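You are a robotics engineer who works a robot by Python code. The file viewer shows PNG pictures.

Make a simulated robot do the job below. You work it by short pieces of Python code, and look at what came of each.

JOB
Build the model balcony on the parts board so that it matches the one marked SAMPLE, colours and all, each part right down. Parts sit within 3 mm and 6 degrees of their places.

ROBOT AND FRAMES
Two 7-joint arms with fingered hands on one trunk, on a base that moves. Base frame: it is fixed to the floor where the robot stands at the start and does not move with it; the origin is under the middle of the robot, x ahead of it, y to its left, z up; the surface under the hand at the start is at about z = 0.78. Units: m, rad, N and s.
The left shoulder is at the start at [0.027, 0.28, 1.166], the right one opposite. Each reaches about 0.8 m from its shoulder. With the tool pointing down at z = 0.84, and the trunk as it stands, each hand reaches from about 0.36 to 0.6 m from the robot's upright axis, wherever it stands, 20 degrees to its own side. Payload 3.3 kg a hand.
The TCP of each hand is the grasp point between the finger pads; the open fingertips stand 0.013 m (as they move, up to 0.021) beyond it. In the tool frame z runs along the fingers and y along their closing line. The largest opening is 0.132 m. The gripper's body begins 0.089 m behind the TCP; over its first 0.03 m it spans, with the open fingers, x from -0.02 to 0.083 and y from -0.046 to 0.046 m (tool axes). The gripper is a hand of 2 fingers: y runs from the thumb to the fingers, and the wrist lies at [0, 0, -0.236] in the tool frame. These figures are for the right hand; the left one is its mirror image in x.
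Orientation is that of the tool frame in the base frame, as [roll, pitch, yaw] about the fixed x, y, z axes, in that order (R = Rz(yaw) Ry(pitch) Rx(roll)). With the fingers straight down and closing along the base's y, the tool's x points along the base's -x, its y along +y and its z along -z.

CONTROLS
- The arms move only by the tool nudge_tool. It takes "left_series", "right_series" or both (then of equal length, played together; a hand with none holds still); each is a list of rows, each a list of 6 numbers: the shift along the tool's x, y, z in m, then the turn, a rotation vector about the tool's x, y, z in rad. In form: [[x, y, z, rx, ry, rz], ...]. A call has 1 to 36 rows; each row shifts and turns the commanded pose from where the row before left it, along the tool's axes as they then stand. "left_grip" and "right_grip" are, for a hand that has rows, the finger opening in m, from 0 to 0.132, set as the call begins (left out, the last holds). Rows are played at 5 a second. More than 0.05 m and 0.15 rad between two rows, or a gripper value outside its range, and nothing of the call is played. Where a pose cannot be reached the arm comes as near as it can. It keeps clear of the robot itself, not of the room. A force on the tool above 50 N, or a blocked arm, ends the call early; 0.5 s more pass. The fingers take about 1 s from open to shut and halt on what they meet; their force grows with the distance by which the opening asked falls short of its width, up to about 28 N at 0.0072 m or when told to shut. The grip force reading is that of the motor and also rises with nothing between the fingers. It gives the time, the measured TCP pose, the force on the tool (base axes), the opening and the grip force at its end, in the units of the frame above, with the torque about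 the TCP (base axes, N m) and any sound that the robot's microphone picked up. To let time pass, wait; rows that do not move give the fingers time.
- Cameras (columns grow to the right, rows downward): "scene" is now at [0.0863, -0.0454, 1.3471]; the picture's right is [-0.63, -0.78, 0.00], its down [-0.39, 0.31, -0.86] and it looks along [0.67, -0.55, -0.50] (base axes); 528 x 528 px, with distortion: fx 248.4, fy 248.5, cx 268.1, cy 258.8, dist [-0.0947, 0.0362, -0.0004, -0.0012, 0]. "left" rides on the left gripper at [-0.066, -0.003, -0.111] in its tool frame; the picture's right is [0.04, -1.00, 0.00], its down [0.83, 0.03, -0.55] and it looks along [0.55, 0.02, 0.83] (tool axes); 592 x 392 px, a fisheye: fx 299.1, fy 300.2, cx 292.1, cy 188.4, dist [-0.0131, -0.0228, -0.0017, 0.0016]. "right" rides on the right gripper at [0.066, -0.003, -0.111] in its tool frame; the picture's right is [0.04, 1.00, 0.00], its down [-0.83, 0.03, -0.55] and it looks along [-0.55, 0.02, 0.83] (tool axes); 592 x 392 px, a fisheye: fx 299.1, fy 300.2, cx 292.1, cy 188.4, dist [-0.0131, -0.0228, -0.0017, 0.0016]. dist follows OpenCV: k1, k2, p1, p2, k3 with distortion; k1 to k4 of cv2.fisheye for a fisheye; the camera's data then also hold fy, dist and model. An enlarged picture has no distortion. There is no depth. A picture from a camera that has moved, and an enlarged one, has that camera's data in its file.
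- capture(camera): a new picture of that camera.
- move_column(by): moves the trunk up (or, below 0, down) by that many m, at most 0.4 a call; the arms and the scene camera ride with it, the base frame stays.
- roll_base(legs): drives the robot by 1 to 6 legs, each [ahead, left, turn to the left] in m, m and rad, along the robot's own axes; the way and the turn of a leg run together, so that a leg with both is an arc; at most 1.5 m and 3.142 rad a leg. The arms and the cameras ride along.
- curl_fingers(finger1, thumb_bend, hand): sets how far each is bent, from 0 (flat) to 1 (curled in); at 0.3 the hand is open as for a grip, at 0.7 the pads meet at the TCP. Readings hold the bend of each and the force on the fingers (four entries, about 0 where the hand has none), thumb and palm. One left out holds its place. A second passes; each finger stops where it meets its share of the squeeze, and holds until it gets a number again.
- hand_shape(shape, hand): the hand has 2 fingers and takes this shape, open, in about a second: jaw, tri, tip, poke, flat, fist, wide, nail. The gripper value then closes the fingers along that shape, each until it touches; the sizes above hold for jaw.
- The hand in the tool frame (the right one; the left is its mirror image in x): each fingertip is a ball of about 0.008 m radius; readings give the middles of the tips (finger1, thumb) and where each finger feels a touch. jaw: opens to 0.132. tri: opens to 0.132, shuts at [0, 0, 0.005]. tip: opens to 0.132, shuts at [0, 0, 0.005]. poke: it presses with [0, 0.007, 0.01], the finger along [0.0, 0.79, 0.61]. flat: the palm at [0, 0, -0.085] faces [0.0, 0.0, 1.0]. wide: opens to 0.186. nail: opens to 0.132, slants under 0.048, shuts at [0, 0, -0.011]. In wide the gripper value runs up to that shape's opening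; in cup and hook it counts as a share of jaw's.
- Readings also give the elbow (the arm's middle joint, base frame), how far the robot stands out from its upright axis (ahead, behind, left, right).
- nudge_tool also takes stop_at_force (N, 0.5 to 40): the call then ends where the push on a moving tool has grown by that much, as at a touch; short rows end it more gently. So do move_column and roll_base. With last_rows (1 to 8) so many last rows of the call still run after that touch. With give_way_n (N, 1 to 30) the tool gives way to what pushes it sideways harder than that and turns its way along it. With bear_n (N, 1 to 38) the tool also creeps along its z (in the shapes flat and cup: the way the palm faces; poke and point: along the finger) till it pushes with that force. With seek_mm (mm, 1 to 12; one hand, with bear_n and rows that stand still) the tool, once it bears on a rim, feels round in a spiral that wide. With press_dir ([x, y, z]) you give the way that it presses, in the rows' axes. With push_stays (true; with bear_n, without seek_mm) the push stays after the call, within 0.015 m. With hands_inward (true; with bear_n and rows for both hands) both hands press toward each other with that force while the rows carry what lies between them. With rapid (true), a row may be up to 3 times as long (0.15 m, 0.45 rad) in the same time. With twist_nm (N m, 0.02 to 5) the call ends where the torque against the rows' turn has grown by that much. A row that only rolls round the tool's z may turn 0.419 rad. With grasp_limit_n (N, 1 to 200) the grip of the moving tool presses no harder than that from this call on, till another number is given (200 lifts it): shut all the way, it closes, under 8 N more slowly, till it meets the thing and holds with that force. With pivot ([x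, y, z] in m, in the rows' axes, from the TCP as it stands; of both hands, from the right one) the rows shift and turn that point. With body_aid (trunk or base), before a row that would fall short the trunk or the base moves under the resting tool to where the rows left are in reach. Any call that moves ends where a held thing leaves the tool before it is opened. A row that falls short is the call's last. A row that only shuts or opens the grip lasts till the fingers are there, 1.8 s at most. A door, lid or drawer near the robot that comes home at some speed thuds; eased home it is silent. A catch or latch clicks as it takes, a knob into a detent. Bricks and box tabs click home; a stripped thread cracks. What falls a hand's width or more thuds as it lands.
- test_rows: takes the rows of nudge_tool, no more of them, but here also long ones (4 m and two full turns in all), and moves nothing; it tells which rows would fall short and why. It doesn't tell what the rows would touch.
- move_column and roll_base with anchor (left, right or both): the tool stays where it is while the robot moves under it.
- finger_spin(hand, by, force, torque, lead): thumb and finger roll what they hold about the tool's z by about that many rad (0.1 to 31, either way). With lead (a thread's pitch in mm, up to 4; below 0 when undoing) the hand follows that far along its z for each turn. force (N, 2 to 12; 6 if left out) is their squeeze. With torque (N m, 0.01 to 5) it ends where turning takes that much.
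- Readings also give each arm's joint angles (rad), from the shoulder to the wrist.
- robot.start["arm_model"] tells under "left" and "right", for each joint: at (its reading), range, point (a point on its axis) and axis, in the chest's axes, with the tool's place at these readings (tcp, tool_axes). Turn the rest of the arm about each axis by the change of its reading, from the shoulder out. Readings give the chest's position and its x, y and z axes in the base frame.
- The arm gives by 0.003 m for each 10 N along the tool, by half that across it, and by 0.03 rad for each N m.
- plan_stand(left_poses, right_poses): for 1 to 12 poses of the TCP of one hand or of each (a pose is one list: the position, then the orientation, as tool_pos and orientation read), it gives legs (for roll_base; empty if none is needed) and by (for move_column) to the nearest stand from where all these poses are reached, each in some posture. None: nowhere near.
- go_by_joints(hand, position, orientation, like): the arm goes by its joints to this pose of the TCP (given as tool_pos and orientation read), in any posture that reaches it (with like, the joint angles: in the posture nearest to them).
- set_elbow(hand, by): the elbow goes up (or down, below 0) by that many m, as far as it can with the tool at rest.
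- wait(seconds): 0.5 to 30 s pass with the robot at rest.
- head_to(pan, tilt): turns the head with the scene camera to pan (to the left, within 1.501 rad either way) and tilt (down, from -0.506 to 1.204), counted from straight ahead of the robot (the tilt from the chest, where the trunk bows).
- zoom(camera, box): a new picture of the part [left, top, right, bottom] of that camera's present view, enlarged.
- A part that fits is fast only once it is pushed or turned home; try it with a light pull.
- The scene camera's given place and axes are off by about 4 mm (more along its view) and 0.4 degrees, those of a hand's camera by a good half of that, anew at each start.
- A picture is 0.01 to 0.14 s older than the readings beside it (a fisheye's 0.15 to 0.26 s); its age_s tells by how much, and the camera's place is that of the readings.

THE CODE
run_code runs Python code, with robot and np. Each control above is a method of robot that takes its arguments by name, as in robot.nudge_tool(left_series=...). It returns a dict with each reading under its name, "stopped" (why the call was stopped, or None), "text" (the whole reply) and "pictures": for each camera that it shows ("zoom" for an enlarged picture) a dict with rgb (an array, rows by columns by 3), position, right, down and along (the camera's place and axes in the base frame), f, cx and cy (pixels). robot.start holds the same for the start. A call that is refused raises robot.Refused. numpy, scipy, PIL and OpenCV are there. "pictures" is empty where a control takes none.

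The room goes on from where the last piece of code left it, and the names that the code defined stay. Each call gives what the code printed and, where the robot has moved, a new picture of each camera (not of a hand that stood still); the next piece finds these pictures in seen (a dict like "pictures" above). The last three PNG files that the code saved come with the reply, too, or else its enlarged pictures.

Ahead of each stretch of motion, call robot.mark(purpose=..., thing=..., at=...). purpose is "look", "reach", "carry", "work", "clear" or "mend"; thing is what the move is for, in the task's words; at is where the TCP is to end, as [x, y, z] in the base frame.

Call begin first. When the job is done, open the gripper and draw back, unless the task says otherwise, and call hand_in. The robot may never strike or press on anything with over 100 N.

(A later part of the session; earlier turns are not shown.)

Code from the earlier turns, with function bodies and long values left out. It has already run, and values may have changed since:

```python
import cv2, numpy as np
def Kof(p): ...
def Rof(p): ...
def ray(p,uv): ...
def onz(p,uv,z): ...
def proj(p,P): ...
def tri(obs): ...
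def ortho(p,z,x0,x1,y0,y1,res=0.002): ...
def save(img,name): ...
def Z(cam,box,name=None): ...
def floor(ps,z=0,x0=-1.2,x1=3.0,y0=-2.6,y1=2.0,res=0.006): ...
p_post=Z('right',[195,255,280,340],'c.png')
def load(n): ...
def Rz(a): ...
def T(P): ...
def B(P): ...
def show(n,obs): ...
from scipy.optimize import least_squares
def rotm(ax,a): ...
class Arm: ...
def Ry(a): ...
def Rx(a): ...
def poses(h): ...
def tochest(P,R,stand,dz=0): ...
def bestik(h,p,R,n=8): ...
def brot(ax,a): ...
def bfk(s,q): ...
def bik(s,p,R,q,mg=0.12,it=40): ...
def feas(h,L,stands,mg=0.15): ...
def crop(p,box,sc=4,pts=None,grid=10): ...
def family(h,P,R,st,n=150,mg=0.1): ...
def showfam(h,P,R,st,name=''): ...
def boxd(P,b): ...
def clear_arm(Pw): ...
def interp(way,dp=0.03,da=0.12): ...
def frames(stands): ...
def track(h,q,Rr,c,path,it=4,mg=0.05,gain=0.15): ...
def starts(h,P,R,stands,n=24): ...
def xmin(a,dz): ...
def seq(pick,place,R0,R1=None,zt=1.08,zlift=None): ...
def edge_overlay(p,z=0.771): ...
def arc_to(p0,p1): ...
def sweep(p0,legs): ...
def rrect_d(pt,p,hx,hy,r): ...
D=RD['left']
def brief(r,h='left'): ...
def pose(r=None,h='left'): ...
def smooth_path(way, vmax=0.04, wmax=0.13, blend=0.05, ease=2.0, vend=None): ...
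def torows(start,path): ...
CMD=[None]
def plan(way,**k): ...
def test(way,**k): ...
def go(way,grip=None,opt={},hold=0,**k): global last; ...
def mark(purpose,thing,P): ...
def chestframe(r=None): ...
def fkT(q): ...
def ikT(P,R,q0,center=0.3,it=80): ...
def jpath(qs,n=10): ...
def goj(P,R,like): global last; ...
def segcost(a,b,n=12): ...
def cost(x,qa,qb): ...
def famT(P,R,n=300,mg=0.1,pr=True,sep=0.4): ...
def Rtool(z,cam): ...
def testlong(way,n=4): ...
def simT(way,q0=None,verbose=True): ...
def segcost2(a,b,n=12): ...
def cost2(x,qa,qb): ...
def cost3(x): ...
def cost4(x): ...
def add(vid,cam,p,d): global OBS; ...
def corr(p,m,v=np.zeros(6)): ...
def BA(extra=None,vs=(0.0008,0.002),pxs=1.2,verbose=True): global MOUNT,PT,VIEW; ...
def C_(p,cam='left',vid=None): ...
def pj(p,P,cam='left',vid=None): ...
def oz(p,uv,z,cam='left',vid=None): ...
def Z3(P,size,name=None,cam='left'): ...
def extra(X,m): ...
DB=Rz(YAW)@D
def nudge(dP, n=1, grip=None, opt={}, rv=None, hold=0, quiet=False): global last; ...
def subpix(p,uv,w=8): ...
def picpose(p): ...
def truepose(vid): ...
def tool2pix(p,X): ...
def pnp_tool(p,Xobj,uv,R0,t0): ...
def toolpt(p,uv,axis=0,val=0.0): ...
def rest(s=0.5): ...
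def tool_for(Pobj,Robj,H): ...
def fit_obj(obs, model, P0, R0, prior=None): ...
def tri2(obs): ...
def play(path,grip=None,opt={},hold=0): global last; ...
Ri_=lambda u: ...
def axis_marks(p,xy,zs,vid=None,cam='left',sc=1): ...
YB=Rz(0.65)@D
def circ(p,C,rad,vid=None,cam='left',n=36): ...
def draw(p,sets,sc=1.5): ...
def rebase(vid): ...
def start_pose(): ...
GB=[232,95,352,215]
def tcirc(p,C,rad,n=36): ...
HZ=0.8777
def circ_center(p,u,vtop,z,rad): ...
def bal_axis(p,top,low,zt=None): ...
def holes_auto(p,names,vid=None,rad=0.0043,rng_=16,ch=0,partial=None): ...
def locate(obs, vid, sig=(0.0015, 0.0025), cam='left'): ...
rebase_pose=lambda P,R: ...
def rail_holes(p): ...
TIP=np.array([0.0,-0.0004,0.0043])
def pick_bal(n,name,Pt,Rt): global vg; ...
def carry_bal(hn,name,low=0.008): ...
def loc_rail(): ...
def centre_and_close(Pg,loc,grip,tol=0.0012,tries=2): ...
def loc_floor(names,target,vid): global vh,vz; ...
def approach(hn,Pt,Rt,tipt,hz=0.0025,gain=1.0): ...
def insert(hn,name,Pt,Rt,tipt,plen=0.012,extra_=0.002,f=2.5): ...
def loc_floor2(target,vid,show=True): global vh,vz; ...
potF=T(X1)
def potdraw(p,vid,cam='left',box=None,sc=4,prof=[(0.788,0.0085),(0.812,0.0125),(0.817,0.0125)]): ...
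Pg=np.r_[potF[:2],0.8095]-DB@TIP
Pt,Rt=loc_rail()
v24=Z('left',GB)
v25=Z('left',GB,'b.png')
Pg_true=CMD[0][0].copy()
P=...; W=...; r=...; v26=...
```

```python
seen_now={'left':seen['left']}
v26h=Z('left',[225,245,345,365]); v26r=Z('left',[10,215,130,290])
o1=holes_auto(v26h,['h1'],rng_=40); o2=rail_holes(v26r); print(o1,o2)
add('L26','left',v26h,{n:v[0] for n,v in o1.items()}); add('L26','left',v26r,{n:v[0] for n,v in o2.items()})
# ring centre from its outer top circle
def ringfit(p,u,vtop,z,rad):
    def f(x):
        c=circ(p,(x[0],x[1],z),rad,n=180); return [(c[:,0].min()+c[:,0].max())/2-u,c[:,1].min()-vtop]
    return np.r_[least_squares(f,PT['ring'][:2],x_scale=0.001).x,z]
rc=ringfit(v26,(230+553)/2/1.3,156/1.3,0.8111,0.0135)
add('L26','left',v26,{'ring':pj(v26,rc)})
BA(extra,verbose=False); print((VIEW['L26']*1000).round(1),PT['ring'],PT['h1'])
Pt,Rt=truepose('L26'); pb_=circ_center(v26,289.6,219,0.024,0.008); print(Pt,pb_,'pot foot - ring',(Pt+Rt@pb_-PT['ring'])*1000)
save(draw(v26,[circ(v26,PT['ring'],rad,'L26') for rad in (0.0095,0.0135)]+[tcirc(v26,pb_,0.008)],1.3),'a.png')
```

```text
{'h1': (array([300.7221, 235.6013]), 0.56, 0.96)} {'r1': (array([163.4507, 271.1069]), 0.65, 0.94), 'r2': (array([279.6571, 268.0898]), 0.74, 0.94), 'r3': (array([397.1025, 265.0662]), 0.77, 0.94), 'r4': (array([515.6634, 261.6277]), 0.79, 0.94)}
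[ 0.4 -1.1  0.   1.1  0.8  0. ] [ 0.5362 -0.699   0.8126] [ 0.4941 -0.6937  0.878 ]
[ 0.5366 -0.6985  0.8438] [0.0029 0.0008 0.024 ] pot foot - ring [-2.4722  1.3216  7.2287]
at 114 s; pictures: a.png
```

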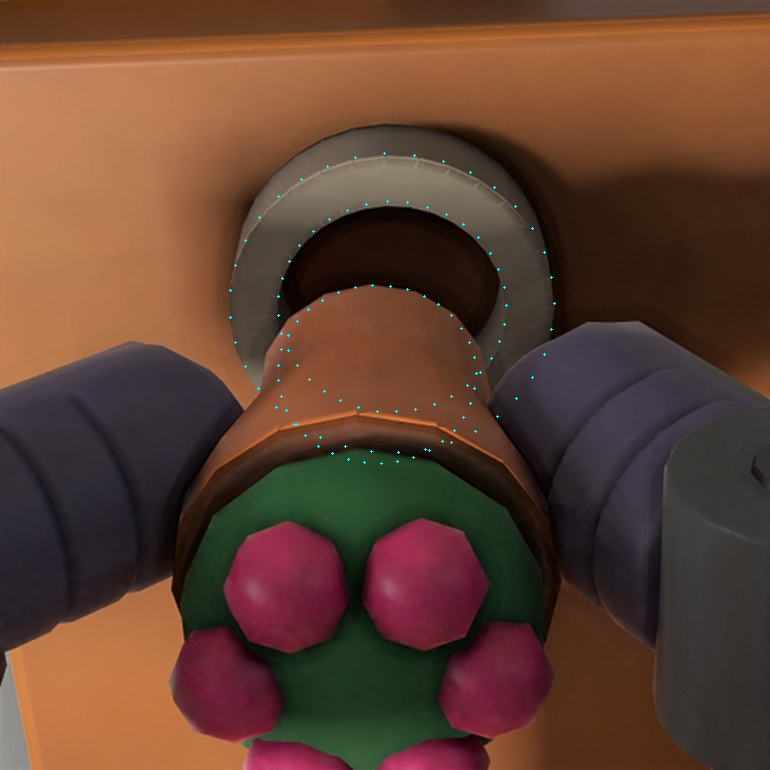

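```python
# calibrate rim on the standing pot (v24), then measure it in the grip
Pv,Rv=picpose(v24)
rim25=circ_center(v25,(136+434)/2,313,-0.0045,0.0127); rim26=circ_center(v26,(172+560)/2/1.3,412/1.3,-0.005,0.0127)
print('v25 foot',circ_center(v25,289.5,216,0.0245,0.008),'rim',rim25,'| v26 rim',rim26)
print('v24 foot',circ_center(v24,(315+497)/2/1.3,116/1.3,0.8438-0.788,0.008),'rim',circ_center(v24,(253+571)/2/1.3,181/1.3,0.8438-0.817,0.0127))
r=approach('ring',Pt,Rt,pb_,hz=0.002)
rest(0.3); v27=Z('left',GB); v27h=Z('left',[225,255,345,375]); v27r=Z('left',[10,215,130,300])
o1=holes_auto(v27h,['h1'],rng_=40); o2=rail_holes(v27r)
Pt,Rt=locate([(v27h,PT[n],v[0]) for n,v in o1.items()]+[(v27r,PT[n],v[0]) for n,v in o2.items()],'L27'); print('pot foot - ring',(Pt+Rt@pb_-PT['ring'])*1000)
save(draw(v27,[circ(v27,PT['ring'],rad,'L27') for rad in (0.009,0.0135)]+[tcirc(v27,pb_,0.008)],1.3),'a.png')
```

```text
v25 foot [0.0028 0.0008 0.0245] rim [ 0.0034  0.0012 -0.0045] | v26 rim [ 0.0035  0.0015 -0.005 ]
v24 foot [ 0.0004 -0.002   0.0558] rim [ 0.0003 -0.0022  0.0268]
move mm [ 2.4722 -1.3216 -5.2287]
t 114.6 stopped None | T [ 0.5374 -0.7003  0.8392] F [-0.2, -0.1, 0.0] tq [0.02, 0.03, 0.03] w 0.0194 gf 17.1
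   q [1.796, 0.892, 2.215, 1.223, 0.838, 0.379, -0.677] elbow [ 0.374 -0.705  1.249] base [-0.1563 -0.536 ] -88.43
   err mm [-1.7 -0.4  0.6] meanF None
locate [ 0.2  0.4  2.1 -0.4  0.8 -0.7] res [-0.1 -0.  -0.4 -0.1  0.2 -0.1  0.3  0.2  0.3  0.2]
pot foot - ring [-1.7983 -0.2868  2.4428]
at 115 s; pictures: scene, left, a.png
```

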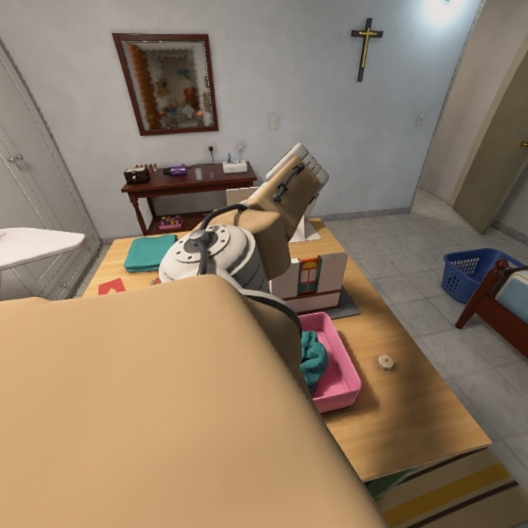

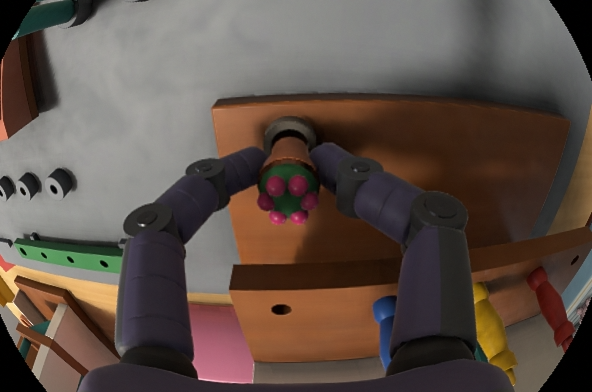

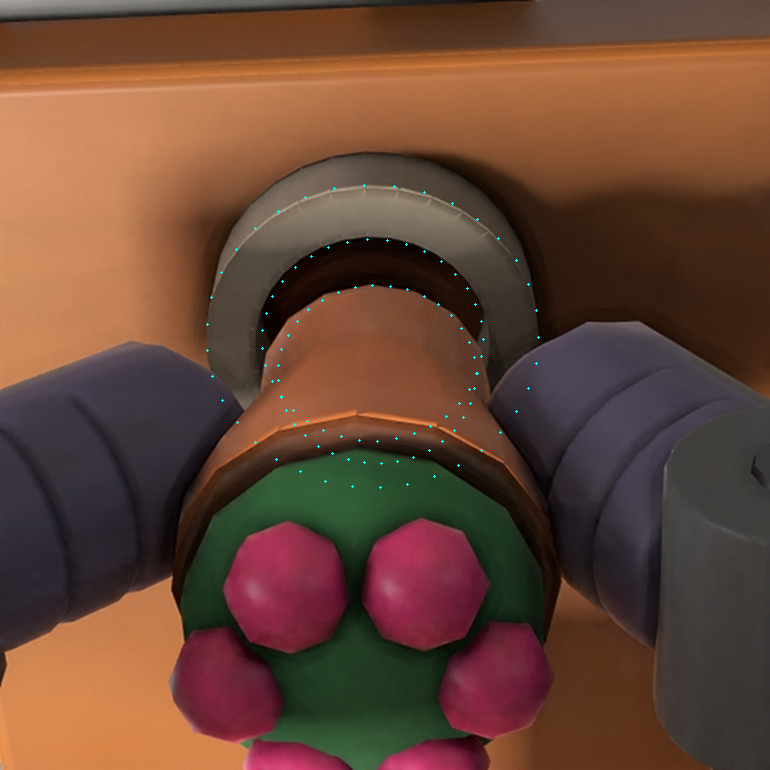

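```python
fl24=np.array([(355,310),(466,306),(306,398),(523,389),(365,482),(470,478)])/1.3
zf=0.8438-0.8282
F24=np.array([toolpt(v24,uv,2,zf) for uv in fl24]); print(F24.mean(0),np.linalg.norm(F24[2]-F24[3]),np.linalg.norm(F24[0]-F24[1]))
fl27=np.array([(286,586),(425,584),(226,685),(496,680)])/1.3
for z in (-0.0157,-0.018,-0.020,-0.022):
    F=np.array([toolpt(v27,uv,2,z) for uv in fl27]); print(z,F[2:].mean(0),np.linalg.norm(F[2]-F[3]),np.linalg.norm(F[0]-F[1]))
c=tcirc(v24,(0.0003,-0.0022,0.0268),0.0127,180); k=((571-253)/1.3)/np.ptp(c[:,0]); print('rim r',0.0127*k)
for z in (-0.0045,-0.0065,-0.0085):
    cc=circ_center(v27,(172+560)/2/1.3,412/1.3,z,0.0127*k); print(z,cc,np.ptp(tcirc(v27,cc,0.0127*k,180)[:,0]),388/1.3)
```

```text
[ 0.0004 -0.0022  0.0156] 0.01653743854596054 0.008218264406833925
-0.0157 [ 0.0044  0.0018 -0.0157] 0.017071204230300143 0.008475214550199017
-0.018 [ 0.0027  0.0017 -0.018 ] 0.01664914852660677 0.008265679675407488
-0.02 [ 0.0012  0.0016 -0.02  ] 0.016282143566873408 0.008083475436458334
-0.022 [-0.0003  0.0015 -0.022 ] 0.01591513860714004 0.007901271197509177
rim r 0.012909022559752976
-0.0045 [ 0.004   0.0015 -0.0045] 291.774867920402 298.46153846153845
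-0.0065 [ 0.0029  0.0015 -0.0065] 297.1643955928047 298.46153846153845
-0.0085 [ 0.0019  0.0014 -0.0085] 302.7567758452931 298.46153846153845
at 115 s; pictures: none, as the robot has not moved
```

```python
pb_=circ_center(v27,289.6,219,0.0218,0.008); print(pb_,(Pt+Rt@pb_-PT['ring'])*1000)
r,zs=insert('ring','flower pot',Pt,Rt,pb_,plen=0.0085,extra_=0.003)
rest(0.3); v28=Z('left',GB,'a.png')
```

```text
[0.0019 0.0008 0.0218] [-0.8223 -0.3419  4.6427]
t 117.1 stopped stopped in row 10 (left hand): the force on the tool changed by as much as was asked; the commanded pose now lies on the row's line, as far along as the tool got | T [ 0.5378 -0.6995  0.8249] F [-0.9, -1.2, 0.1] tq [-0.05, 0.04, -0.02] w 0.0188 gf 16.6
   q [1.747, 0.922, 2.293, 1.185, 0.796, 0.382, -0.686] elbow [ 0.373 -0.702  1.236] base [-0.1563 -0.536 ] -88.43
   err mm [-0.1  0.3  2. ] meanF None
    ["stopped in row 10 (left hand): the force on the tool changed by as much as was asked; the commanded pose now lies on the row's line, as far along as the tool got"]
expected seat z 0.8258982142405352 [[0.0008, 0.017, 0.0046], [-0.0002, -0.015, 0.0038]]
at 117 s; pictures: scene, left, a.png
```

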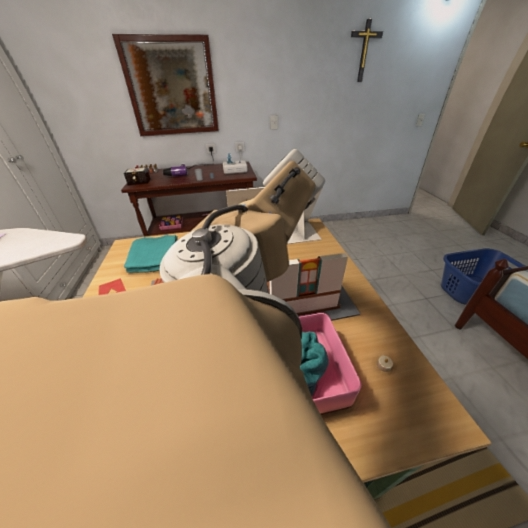

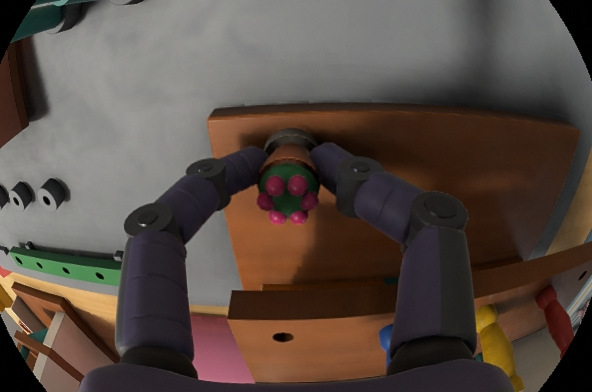

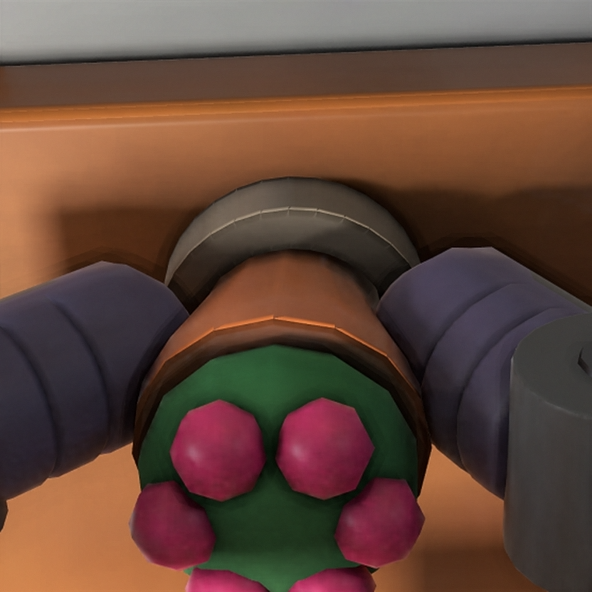

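```python
P,R=pose()
mark('clear','flower pot',P+np.array([0,0,0.05]))
r=nudge((0,0,0),grip=0.04); rest(0.2); v29=Z('left',GB,'b.png')
Pg=np.r_[PT['postB'][:2],0.875]-YB@TIP
W=[(P+np.array([0.004,0,0.05]),DB),((0.56,-0.69,0.945),Rz(0.2)@D),((0.60,-0.665,0.975),Rz(0.5)@D),(np.r_[Pg[:2],0.975],YB),(np.r_[Pg[:2],0.958],YB)]
testlong(W+[(Pg,YB),(Pg+np.array([0,0,0.05]),YB),((0.56,-0.76,1.0),YB),((0.493,-0.874,0.99),YB),((0.493,-0.874,0.953),YB)],n=3)
E,C,Q=simT(W+[(Pg,YB)],verbose=False); print(E.max(),C.min(),Q[-1].round(2))
```

```text
t 118.3 stopped None | T [ 0.5382 -0.7001  0.8255] F [-0.8, 0.2, -0.5] tq [0.02, -0.03, 0.0] w 0.0415 gf 0.0
   q [1.745, 0.918, 2.293, 1.19, 0.796, 0.38, -0.686] elbow [ 0.375 -0.704  1.24 ] base [-0.1564 -0.5359] -88.43
   moved mm [ 0.3 -0.5  0.6]
    ['stops so far: 1']
   every row is in reach
4.589721219740269e-05 0.05416128567274826 [ 2.06  1.36  2.4   0.7   0.49  0.93 -0.39]
at 118 s; pictures: scene, left, b.png
```

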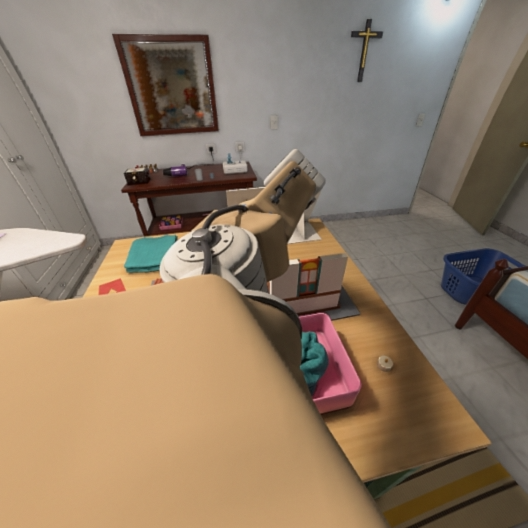

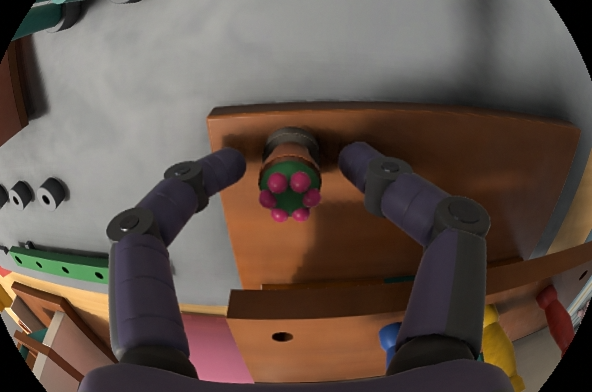

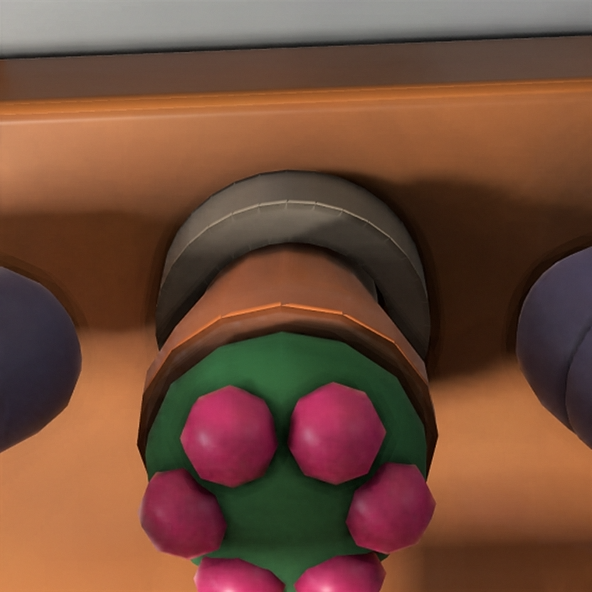

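```python
mark('reach','first post',Pg)
r=go(W,vmax=0.035,blend=0.02,hold=1)
rest(0.3); V30={'left':robot.capture(camera='left')['pictures']['left']}; seen_now={'left':V30['left']}
v30=Z('left',[232,40,352,190],'a.png'); v30w=Z('left',[60,0,400,200],'b.png'); v30r=Z('left',[100,200,400,360],'c.png')
print(pj(v30,PT['postB']),pj(v30w,PT['postA']),rail_holes(v30r))
```

```text
t 121.1 stopped None | T [ 0.6319 -0.6248  0.9585] F [-0.2, 0.5, 0.2] tq [0.0, -0.03, -0.01] w 0.0415 gf 0.1
   q [2.496, 1.215, 1.841, 0.785, 0.761, 0.951, -0.187] elbow [ 0.409 -0.595  1.289] base [-0.1563 -0.536 ] -88.43
   err mm [-0.1 -0.4  0.5] rot mrad [ 0.4 -4.8  5.2] rows 11
    ["left joints allow a turn about the tool's z of: [3.316, -4.538]", 'stops so far: 1']
[291.9632 431.6819] [334.5854 350.6332] {'r3': (array([64.8951, 74.6509]), 0.77, 0.94), 'r4': (array([132.6013, 107.1449]), 0.77, 0.94)}
at 121 s; pictures: scene, left, a.png, b.png, c.png
```

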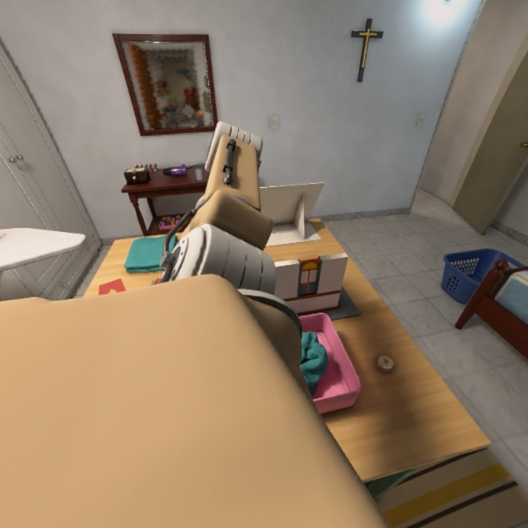

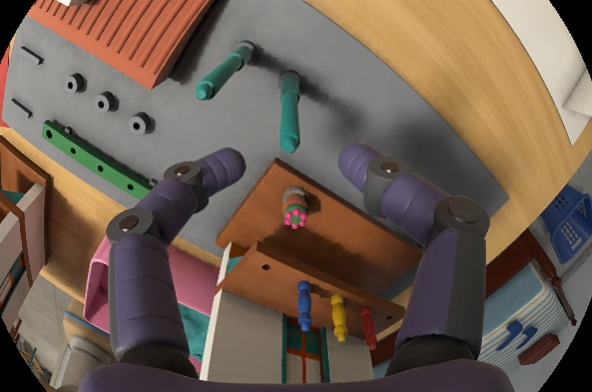

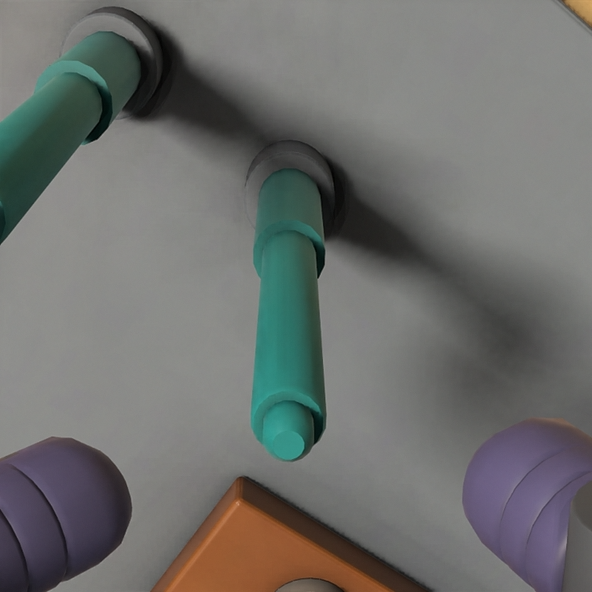

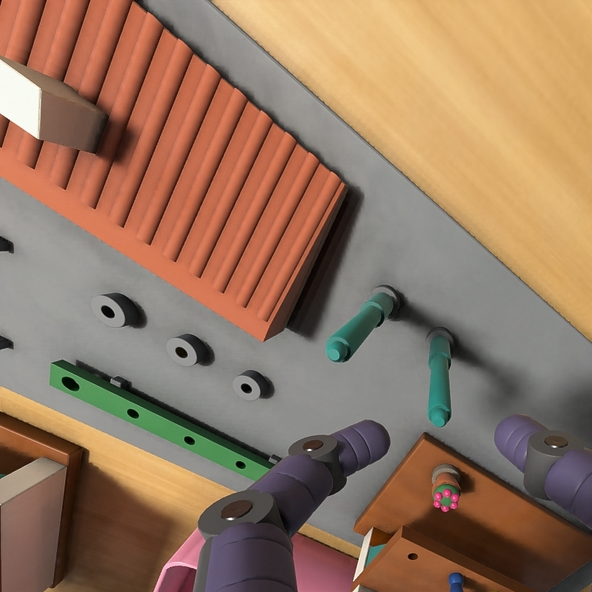

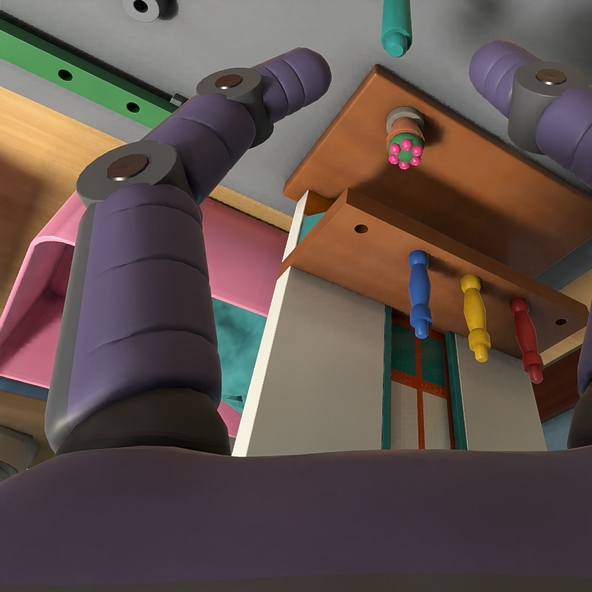

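```python
o=rail_holes(v30w); o2=holes_auto(v30r,['h1','h5']); print(o,o2)
add('L30','left',v30,{'postB':(287,445)})
add('L30','left',v30w,{'postA':(335,354),**{n:v[0] for n,v in o.items() if n!='r5'},'rfBR':(263,341)})
add('L30','left',v30r,{n:v[0] for n,v in o2.items()})
BA(extra,verbose=False); print((VIEW['L30']*1000).round(1),PT['postA'],PT['postB'],truepose('L30')[0])
xy=PT['postB'][:2]; zt=PT['postB'][2]
prof=[(zt,0.0023),(zt-0.008,0.005),(0.853,0.007),(0.803,0.007),(0.803,0.011)]
save(draw(v30,[circ(v30,np.r_[xy,z],rad,'L30') for z,rad in prof],2)[200:1000,300:900],'a.png')
save(axis_marks(p_post,PT['postB'][:2],np.arange(0.79,0.941,0.01),'R0','right',sc=2)[200:1060,250:800],'b.png')
```

```text
{'r1': (array([ 69.8769, 383.4344]), 0.72, 0.94), 'r2': (array([132.6613, 413.3309]), 0.76, 0.94), 'r3': (array([189.0019, 440.2525]), 0.77, 0.94), 'r4': (array([240.0919, 464.5833]), 0.76, 0.94)} {'h1': (array([360.8794, 228.4372]), 0.65, 0.94), 'h5': (array([560.2808, 321.5479]), 0.6, 0.94)}
[ 0.1 -0.7  0.  -0.3  1.  -0.8] [ 0.632  -0.5751  0.9358] [ 0.6316 -0.6251  0.9359] [ 0.6327 -0.6253  0.9591]
at 121 s; pictures: a.png, b.png
```

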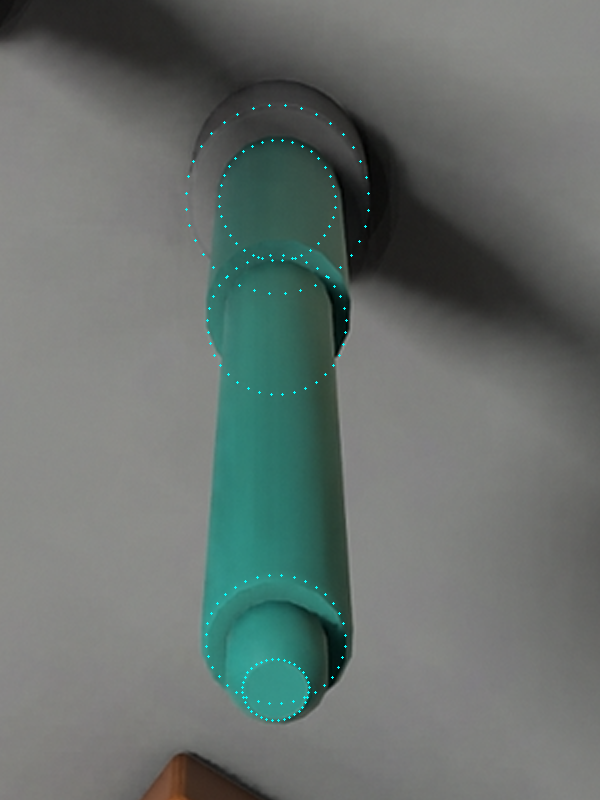

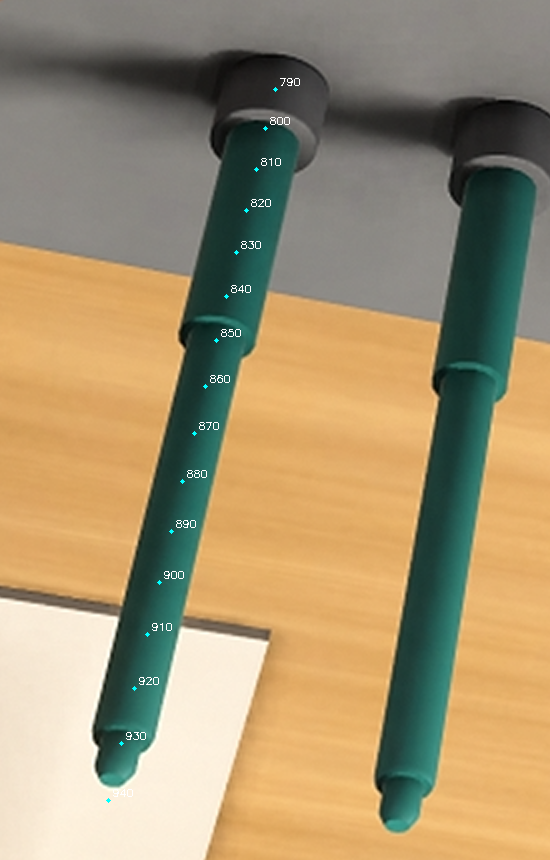

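```python
def loc_far():
    rest(0.3); p1=Z('left',[20,130,190,300]); p2=Z('left',[215,250,345,380]); ob=[]
    ob+=[(p1,PT[n],v[0]) for n,v in rail_holes(p1).items() if v[1]>0.6]
    ob+=[(p2,PT[n],v[0]) for n,v in holes_auto(p2,['h1'],rng_=20).items() if v[1]>0.45]
    print(len(ob)); return locate(ob,'tmp')
rebase('L30'); Pg=np.r_[PT['postB'][:2],0.875]-YB@TIP
mark('reach','first post',Pg)
r=go([(np.r_[Pg[:2],0.935],YB),(Pg,YB)],grip=0.034,vmax=0.02,blend=0,hold=1)
Pt,Rt=loc_far(); print('offset tool mm',Rt.T@(Pg-Pt)*1000)
PB=[212,75,372,300]
v31=Z('left',PB)
prof=[(0.9359,0.0023),(0.929,0.005),(0.849,0.0072),(0.803,0.0072),(0.803,0.011)]
save(draw(v31,[circ(v31,np.r_[PT['postB'][:2],z],rad,'tmp') for z,rad in prof],2)[:,250:950],'a.png')
```

```text
t 123.0 stopped None | T [ 0.6301 -0.6229  0.8793] F [-0.1, 0.7, 0.6] tq [-0.05, 0.01, 0.02] w 0.034 gf 0.0
   q [2.07, 1.326, 2.306, 0.738, 0.586, 0.866, -0.307] elbow [ 0.416 -0.593  1.238] base [-0.1564 -0.5359] -88.43
   err mm [-1.3  1.9  0. ] rot mrad [ 3.  -6.5 -1.8] rows 8
    ["left joints allow a turn about the tool's z of: [3.142, -4.189]", 'stops so far: 1']
5
locate [ 0.2 -0.3  0.2 -0.  -0.3 -0.4] res [-0.1 -0.2  0.3  0.  -0.1  0.3 -0.3  0.1  0.1 -0.1]
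offset tool mm [ 0.1012 -1.6633  1.2965]
at 123 s; pictures: scene, left, a.png
```

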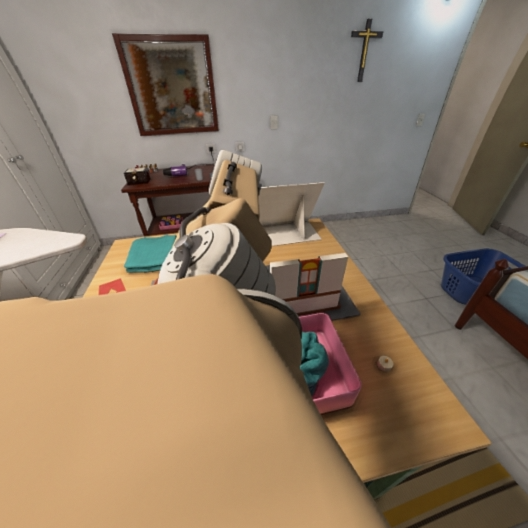

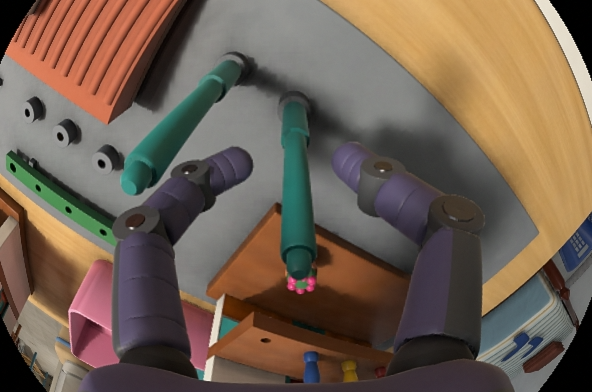

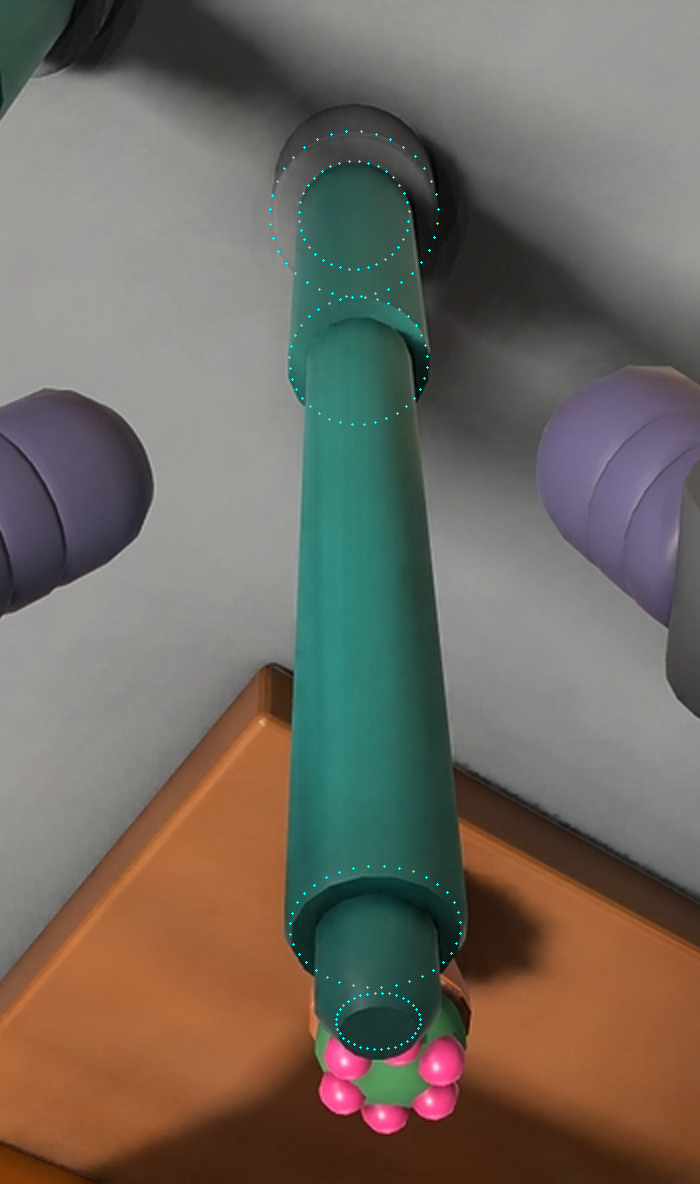

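```python
def carry_post(hn,name,zoff):
    # zoff: tool z of the post's lower shoulder
    P,R=start_pose(); h=PT[hn]; Pp=np.r_[h[:2],HZ+zoff+0.012+0.009]-np.r_[(YB@TIP)[:2],0]
    mark('carry',name,np.r_[h[:2],HZ+zoff])
    r=go([(P+np.array([0,0,0.02]),R)],vmax=0.008,ease=1.0,opt=dict(stop_at_force=6))
    if r['stopped'] is not None: return r
    zc=Pp[2]+0.018
    W=[(P+np.array([-0.003,-0.003,0.06]),YB),((0.585,(P[1]+h[1])/2+0.01,zc),YB),((0.53,h[1],zc),YB),(np.r_[Pp[:2],zc],YB),(Pp,YB)]
    return go(W,vmax=0.035,blend=0.012,hold=1)
Pg[2]=Pt[2]
if centre_and_close(Pg,loc_far,0.0055,tol=0.001):
    zoffB=CMD[0][0][2]-0.803; print(zoffB); rest(0.2); v32=Z('left',PB,'b.png')
    r=carry_post('h5','first post',zoffB); print(r['left_fingertips'])
    rest(0.3); v33=Z('left',PB); v33z=Z('left',[242,50,342,150]); v33h=Z('left',[60,0,300,110],'c.png')
    save(np.hstack([draw(v33,[circ(v33,PT['h5'],0.0043)],1.5),draw(v33z,[circ(v33z,PT['h5'],0.0043)],1.5)]),'a.png')
```

```text
5
locate [ 0.2 -0.3  0.2 -0.  -0.3 -0.4] res [-0.1 -0.2  0.3  0.  -0.1  0.3 -0.3  0.1  0.1 -0.1]
offset in tool mm [ 0.0913 -1.6657  0.0023]
5
locate [ 0.9 -1.5  0.8  0.8  0.9  0.8] res [ 0.  -0.2  0.2 -0.  -0.1  0.1 -0.1  0.   0.1 -0. ]
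offset in tool mm [ 0.5477  0.2596 -0.5025]
t 125.2 stopped None | T [ 0.6323 -0.6253  0.8789] F [0.0, -0.3, 0.0] tq [-0.02, 0.04, 0.0] w 0.0083 gf 5.0
   q [2.059, 1.33, 2.325, 0.728, 0.578, 0.876, -0.312] elbow [ 0.419 -0.592  1.239] base [-0.1563 -0.536 ] -88.43
   moved mm [-0.1  0.2  0. ]
    ['stops so far: 1']
[[-0.0002, 0.0092, 0.0047], [-0.0004, -0.0122, 0.004]] [5.3, 0.0, 0.0, 0.1, 5.3, 0.0]
at 125 s; pictures: scene, left, 258_zoom.png, 260_zoom.png, 261_zoom.png
```

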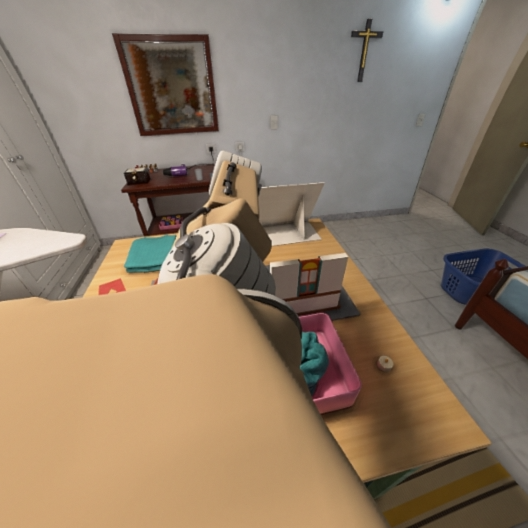

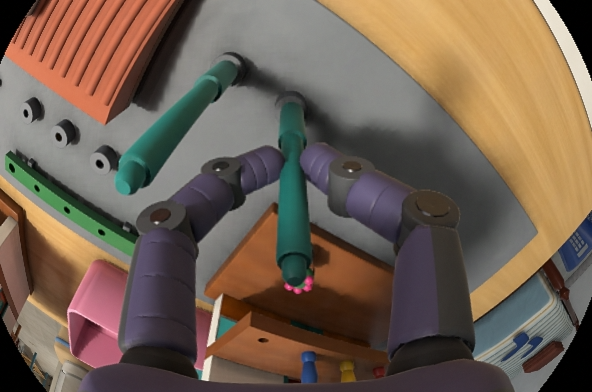

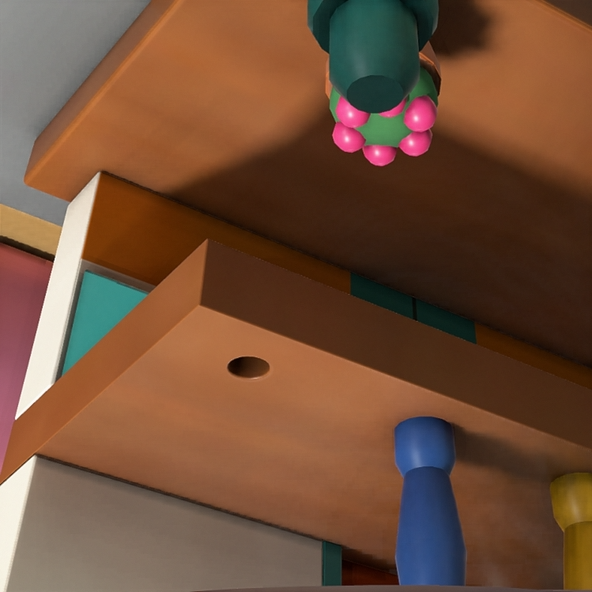

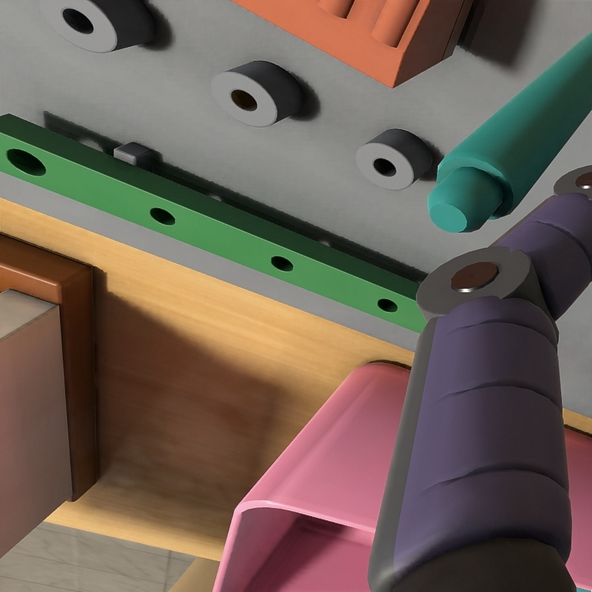

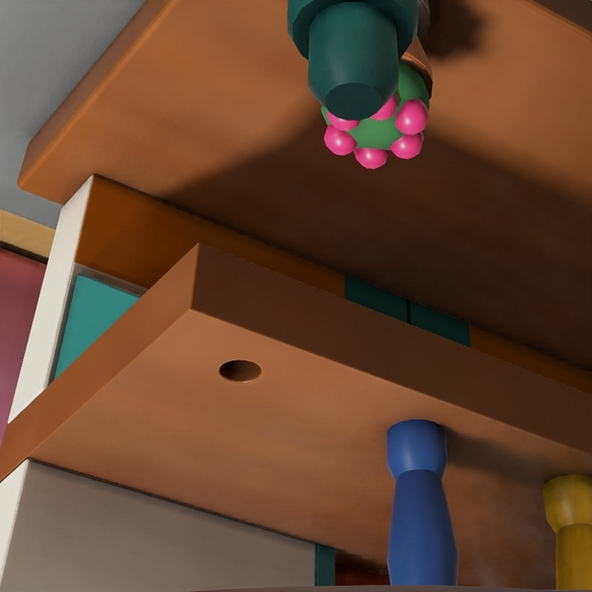

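```python
r=nudge((0,0,0),grip=0.002,hold=1); print(r['left_fingertips'],r['left_finger forces'])
zoffB=CMD[0][0][2]-0.803; print(zoffB); rest(0.2); v32=Z('left',PB,'b.png')
if r['left_grasp_force']>8:
    r=carry_post('h5','first post',zoffB); print(r['left_fingertips'])
    rest(0.3); v33=Z('left',PB); v33z=Z('left',[242,50,342,150]); v33h=Z('left',[60,0,300,110],'c.png')
    save(np.hstack([draw(v33,[circ(v33,PT['h5'],0.0043)],1.5),draw(v33z,[circ(v33z,PT['h5'],0.0043)],1.5)]),'a.png')
```

```text
t 125.8 stopped None | T [ 0.6323 -0.6253  0.8789] F [0.4, 0.1, -0.8] tq [0.0, -0.03, -0.03] w 0.0074 gf 9.0
   q [2.059, 1.33, 2.325, 0.728, 0.578, 0.876, -0.312] elbow [ 0.419 -0.592  1.239] base [-0.1563 -0.536 ] -88.43
   moved mm [0. 0. 0.]
    ['stops so far: 1']
[[-0.0002, 0.0092, 0.0047], [0.0006, -0.0107, 0.0041]] [7.2, 0.0, 0.0, 0.0, 7.1, 0.0]
0.07709641286997637
t 127.2 stopped None | T [ 0.6313 -0.6274  0.8988] F [0.2, -0.1, -0.6] tq [-0.01, 0.04, -0.02] w 0.0075 gf 9.2
   q [2.182, 1.3, 2.171, 0.747, 0.646, 0.881, -0.262] elbow [ 0.411 -0.593  1.253] base [-0.1563 -0.536 ] -88.43
   err mm [-0.6 -2.7 -1.3] rot mrad [ 1.8  1.2 -0.4] rows 4
    ["left joints allow a turn about the tool's z of: [3.316, -4.363]", 'stops so far: 1']
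t 130.7 stopped None | T [ 0.4961 -0.8754  0.9778] F [-0.3, -0.4, -0.1] tq [0.02, -0.02, 0.01] w 0.0075 gf 9.1
   q [2.154, 0.658, 2.36, 1.063, 0.648, 0.89, 0.22] elbow [ 0.323 -0.738  1.333] base [-0.1563 -0.536 ] -88.43
   err mm [ 3.1 -1.5  2. ] rot mrad [ 0.8 13.2 -1.9] rows 14
    ["left joints allow a turn about the tool's z of: [3.84, -2.967]", 'stops so far: 1']
[[-0.0002, 0.0092, 0.0047], [0.0006, -0.0107, 0.0041]]
at 131 s; pictures: scene, left, b.png, c.png, a.png
```

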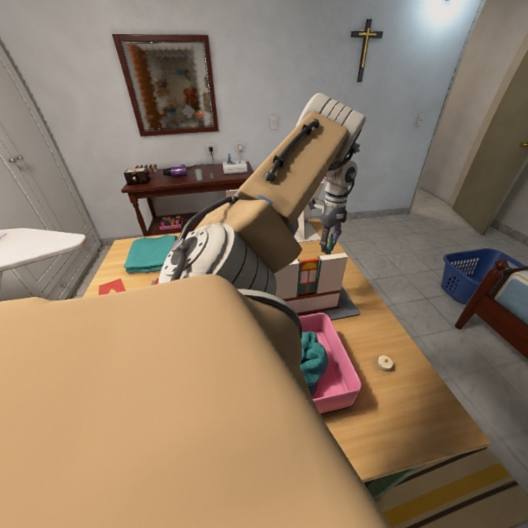

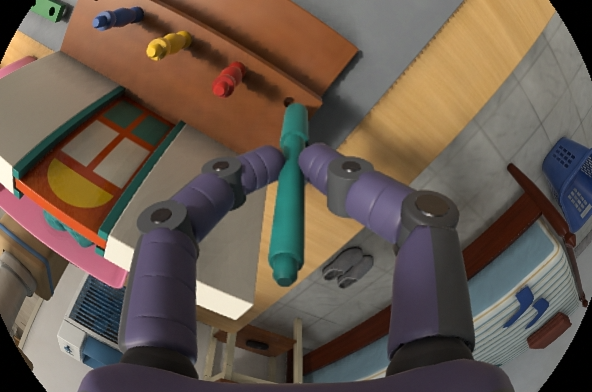

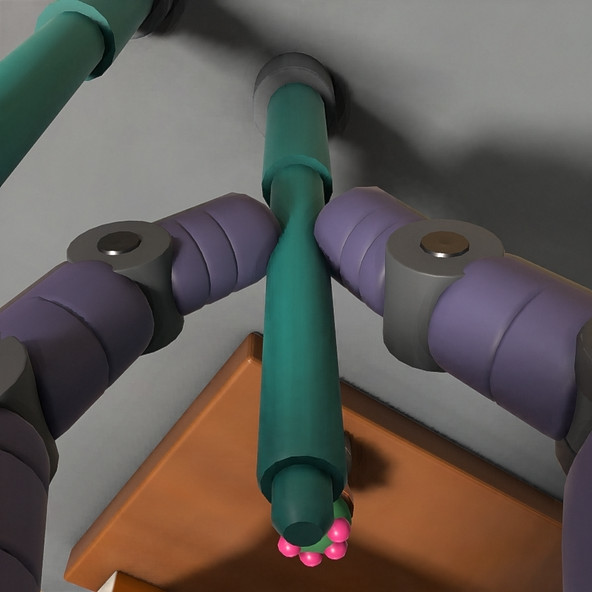

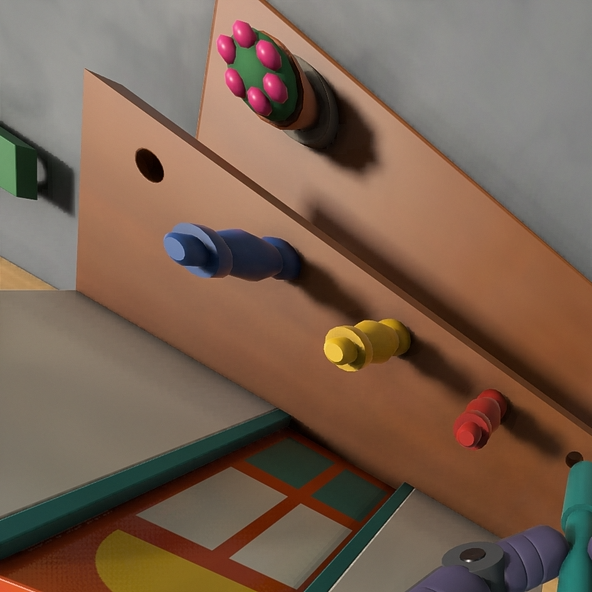

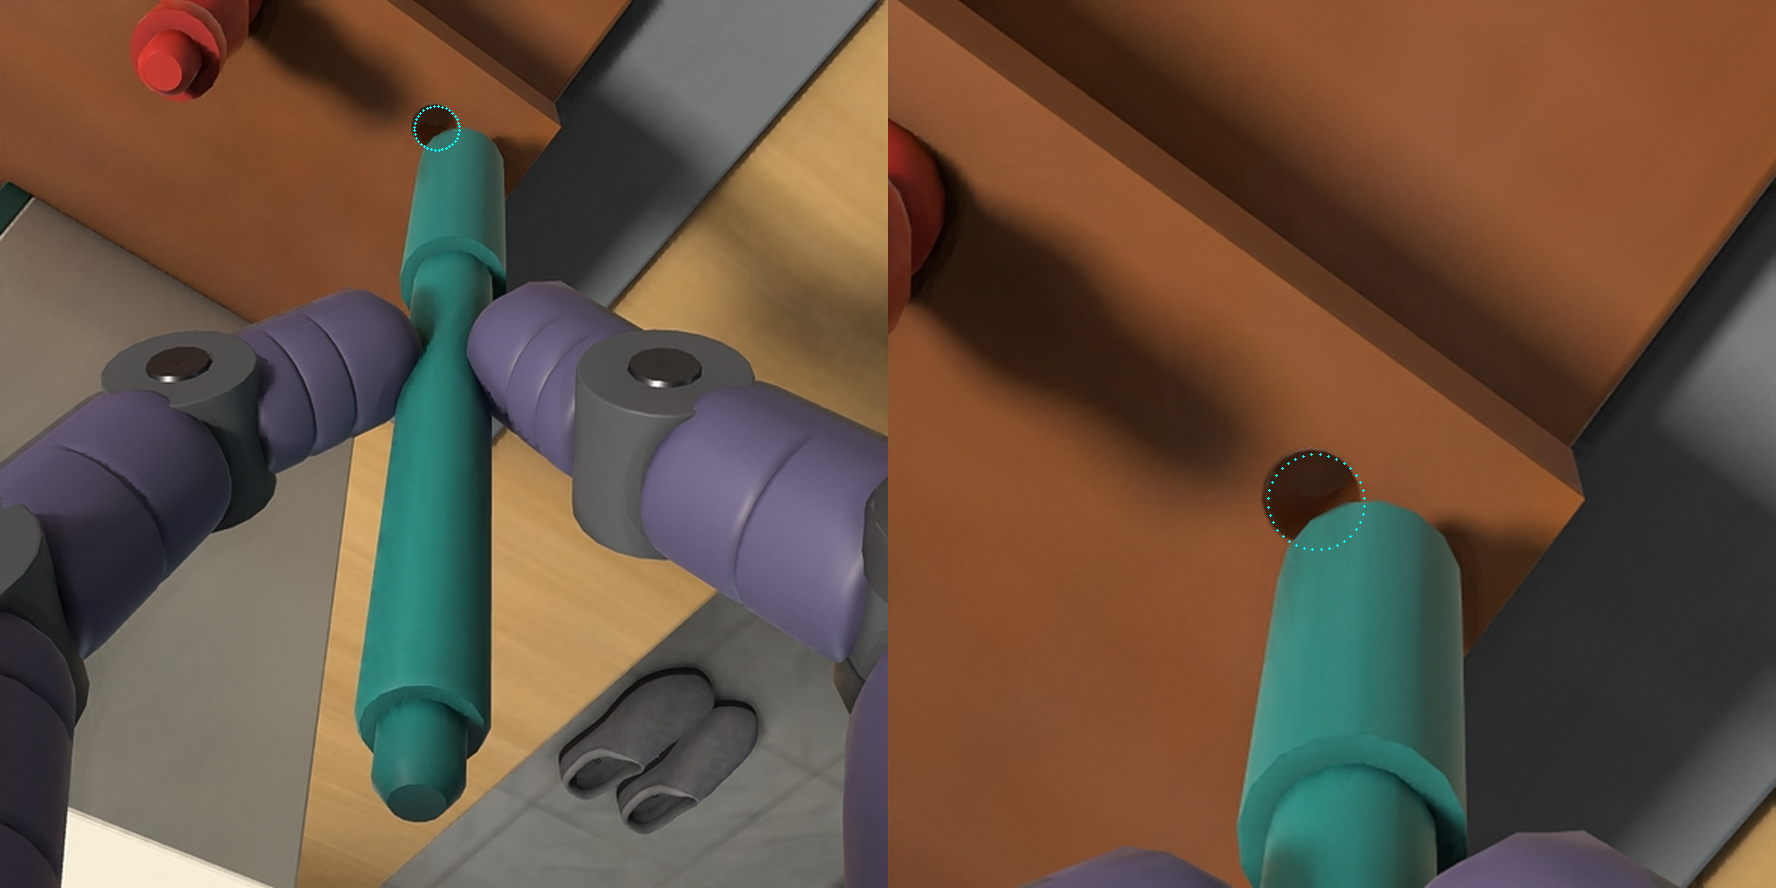

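```python
def loc_h(target,other,boxes,vid):
    global vzz
    rest(0.3); vzz=Z('left',[242,50,342,150]); ph=Z('left',boxes)
    hb=holes_auto(vzz,[target],partial={target:-6},rng_=30); ob=[(vzz,PT[n],v[0]) for n,v in hb.items() if v[1]>0.3]
    o={n:v for n,v in (holes_auto(ph,other) if other[0][0]=='h' else rail_holes(ph)).items() if v[1]>0.35}; print({n:(v[0].round(1),v[1]) for n,v in {**hb,**o}.items()})
    return locate(ob+[(ph,PT[n],v[0]) for n,v in o.items()],vid)
def post_axis(p,top,pz,step,bot,zoff):
    a=toolpt(p,top,2,zoff-0.1329); s=circ_center(pz,step[0],step[1],zoff-0.046,0.0072); b=circ_center(pz,bot[0],bot[1],zoff,0.0072)
    Zs=np.array([a[2],s[2],b[2]]); A=np.c_[Zs,np.ones(3)]; cx=np.linalg.lstsq(A,np.array([a[:2],s[:2],b[:2]]),rcond=None)[0]
    print('post pts',a,s,b,'res mm',((A@cx-np.array([a[:2],s[:2],b[:2]]))*1000).round(2).tolist())
    at=lambda z: np.r_[cx[0]*z+cx[1],z]
    ax=at(1)-at(0); return b+(at(zoff+0.012)-at(zoff)),ax/np.linalg.norm(ax),b
Pt,Rt=loc_h('h5',['h1'],[60,0,300,110],'L33')
tipt,axt,bt=post_axis(v33,(278,534.7),v33z,(309.7,489.3),(321.7,334),zoffB)
print('ref at grasp',toolpt(v32,(304,532),2,zoffB-0.1329),circ_center(v32,296.5,154,zoffB-0.046,0.0072),circ_center(v32,296.5,84,zoffB,0.0072))
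print('axis in T',Rt@axt,'tip-hole',(Pt+Rt@tipt-PT['h5'])*1000)
```

```text
{'h5': (array([282.3, 330.4]), 0.46), 'h1': (array([149.2, 165.4]), 0.78)}
locate [ 0.3  0.1  1.1 -0.6  0.3  0.8] res [-0.   0.   0.1 -0.1]
post pts [ 0.0029  0.0019 -0.0558] [ 0.002  -0.0016  0.0311] [ 0.0018 -0.0035  0.0771] res mm [[-0.04, 0.0], [0.11, -0.01], [-0.07, 0.01]]
ref at grasp [ 0.0026 -0.001  -0.0558] [ 0.0013 -0.0004  0.0311] [ 0.0014 -0.0006  0.0771]
axis in T [ 0.0177 -0.0277 -0.9995] tip-hole [ 2.9689 -4.6048 10.9519]
at 131 s; pictures: 272_zoom.png, 273_zoom.png
```

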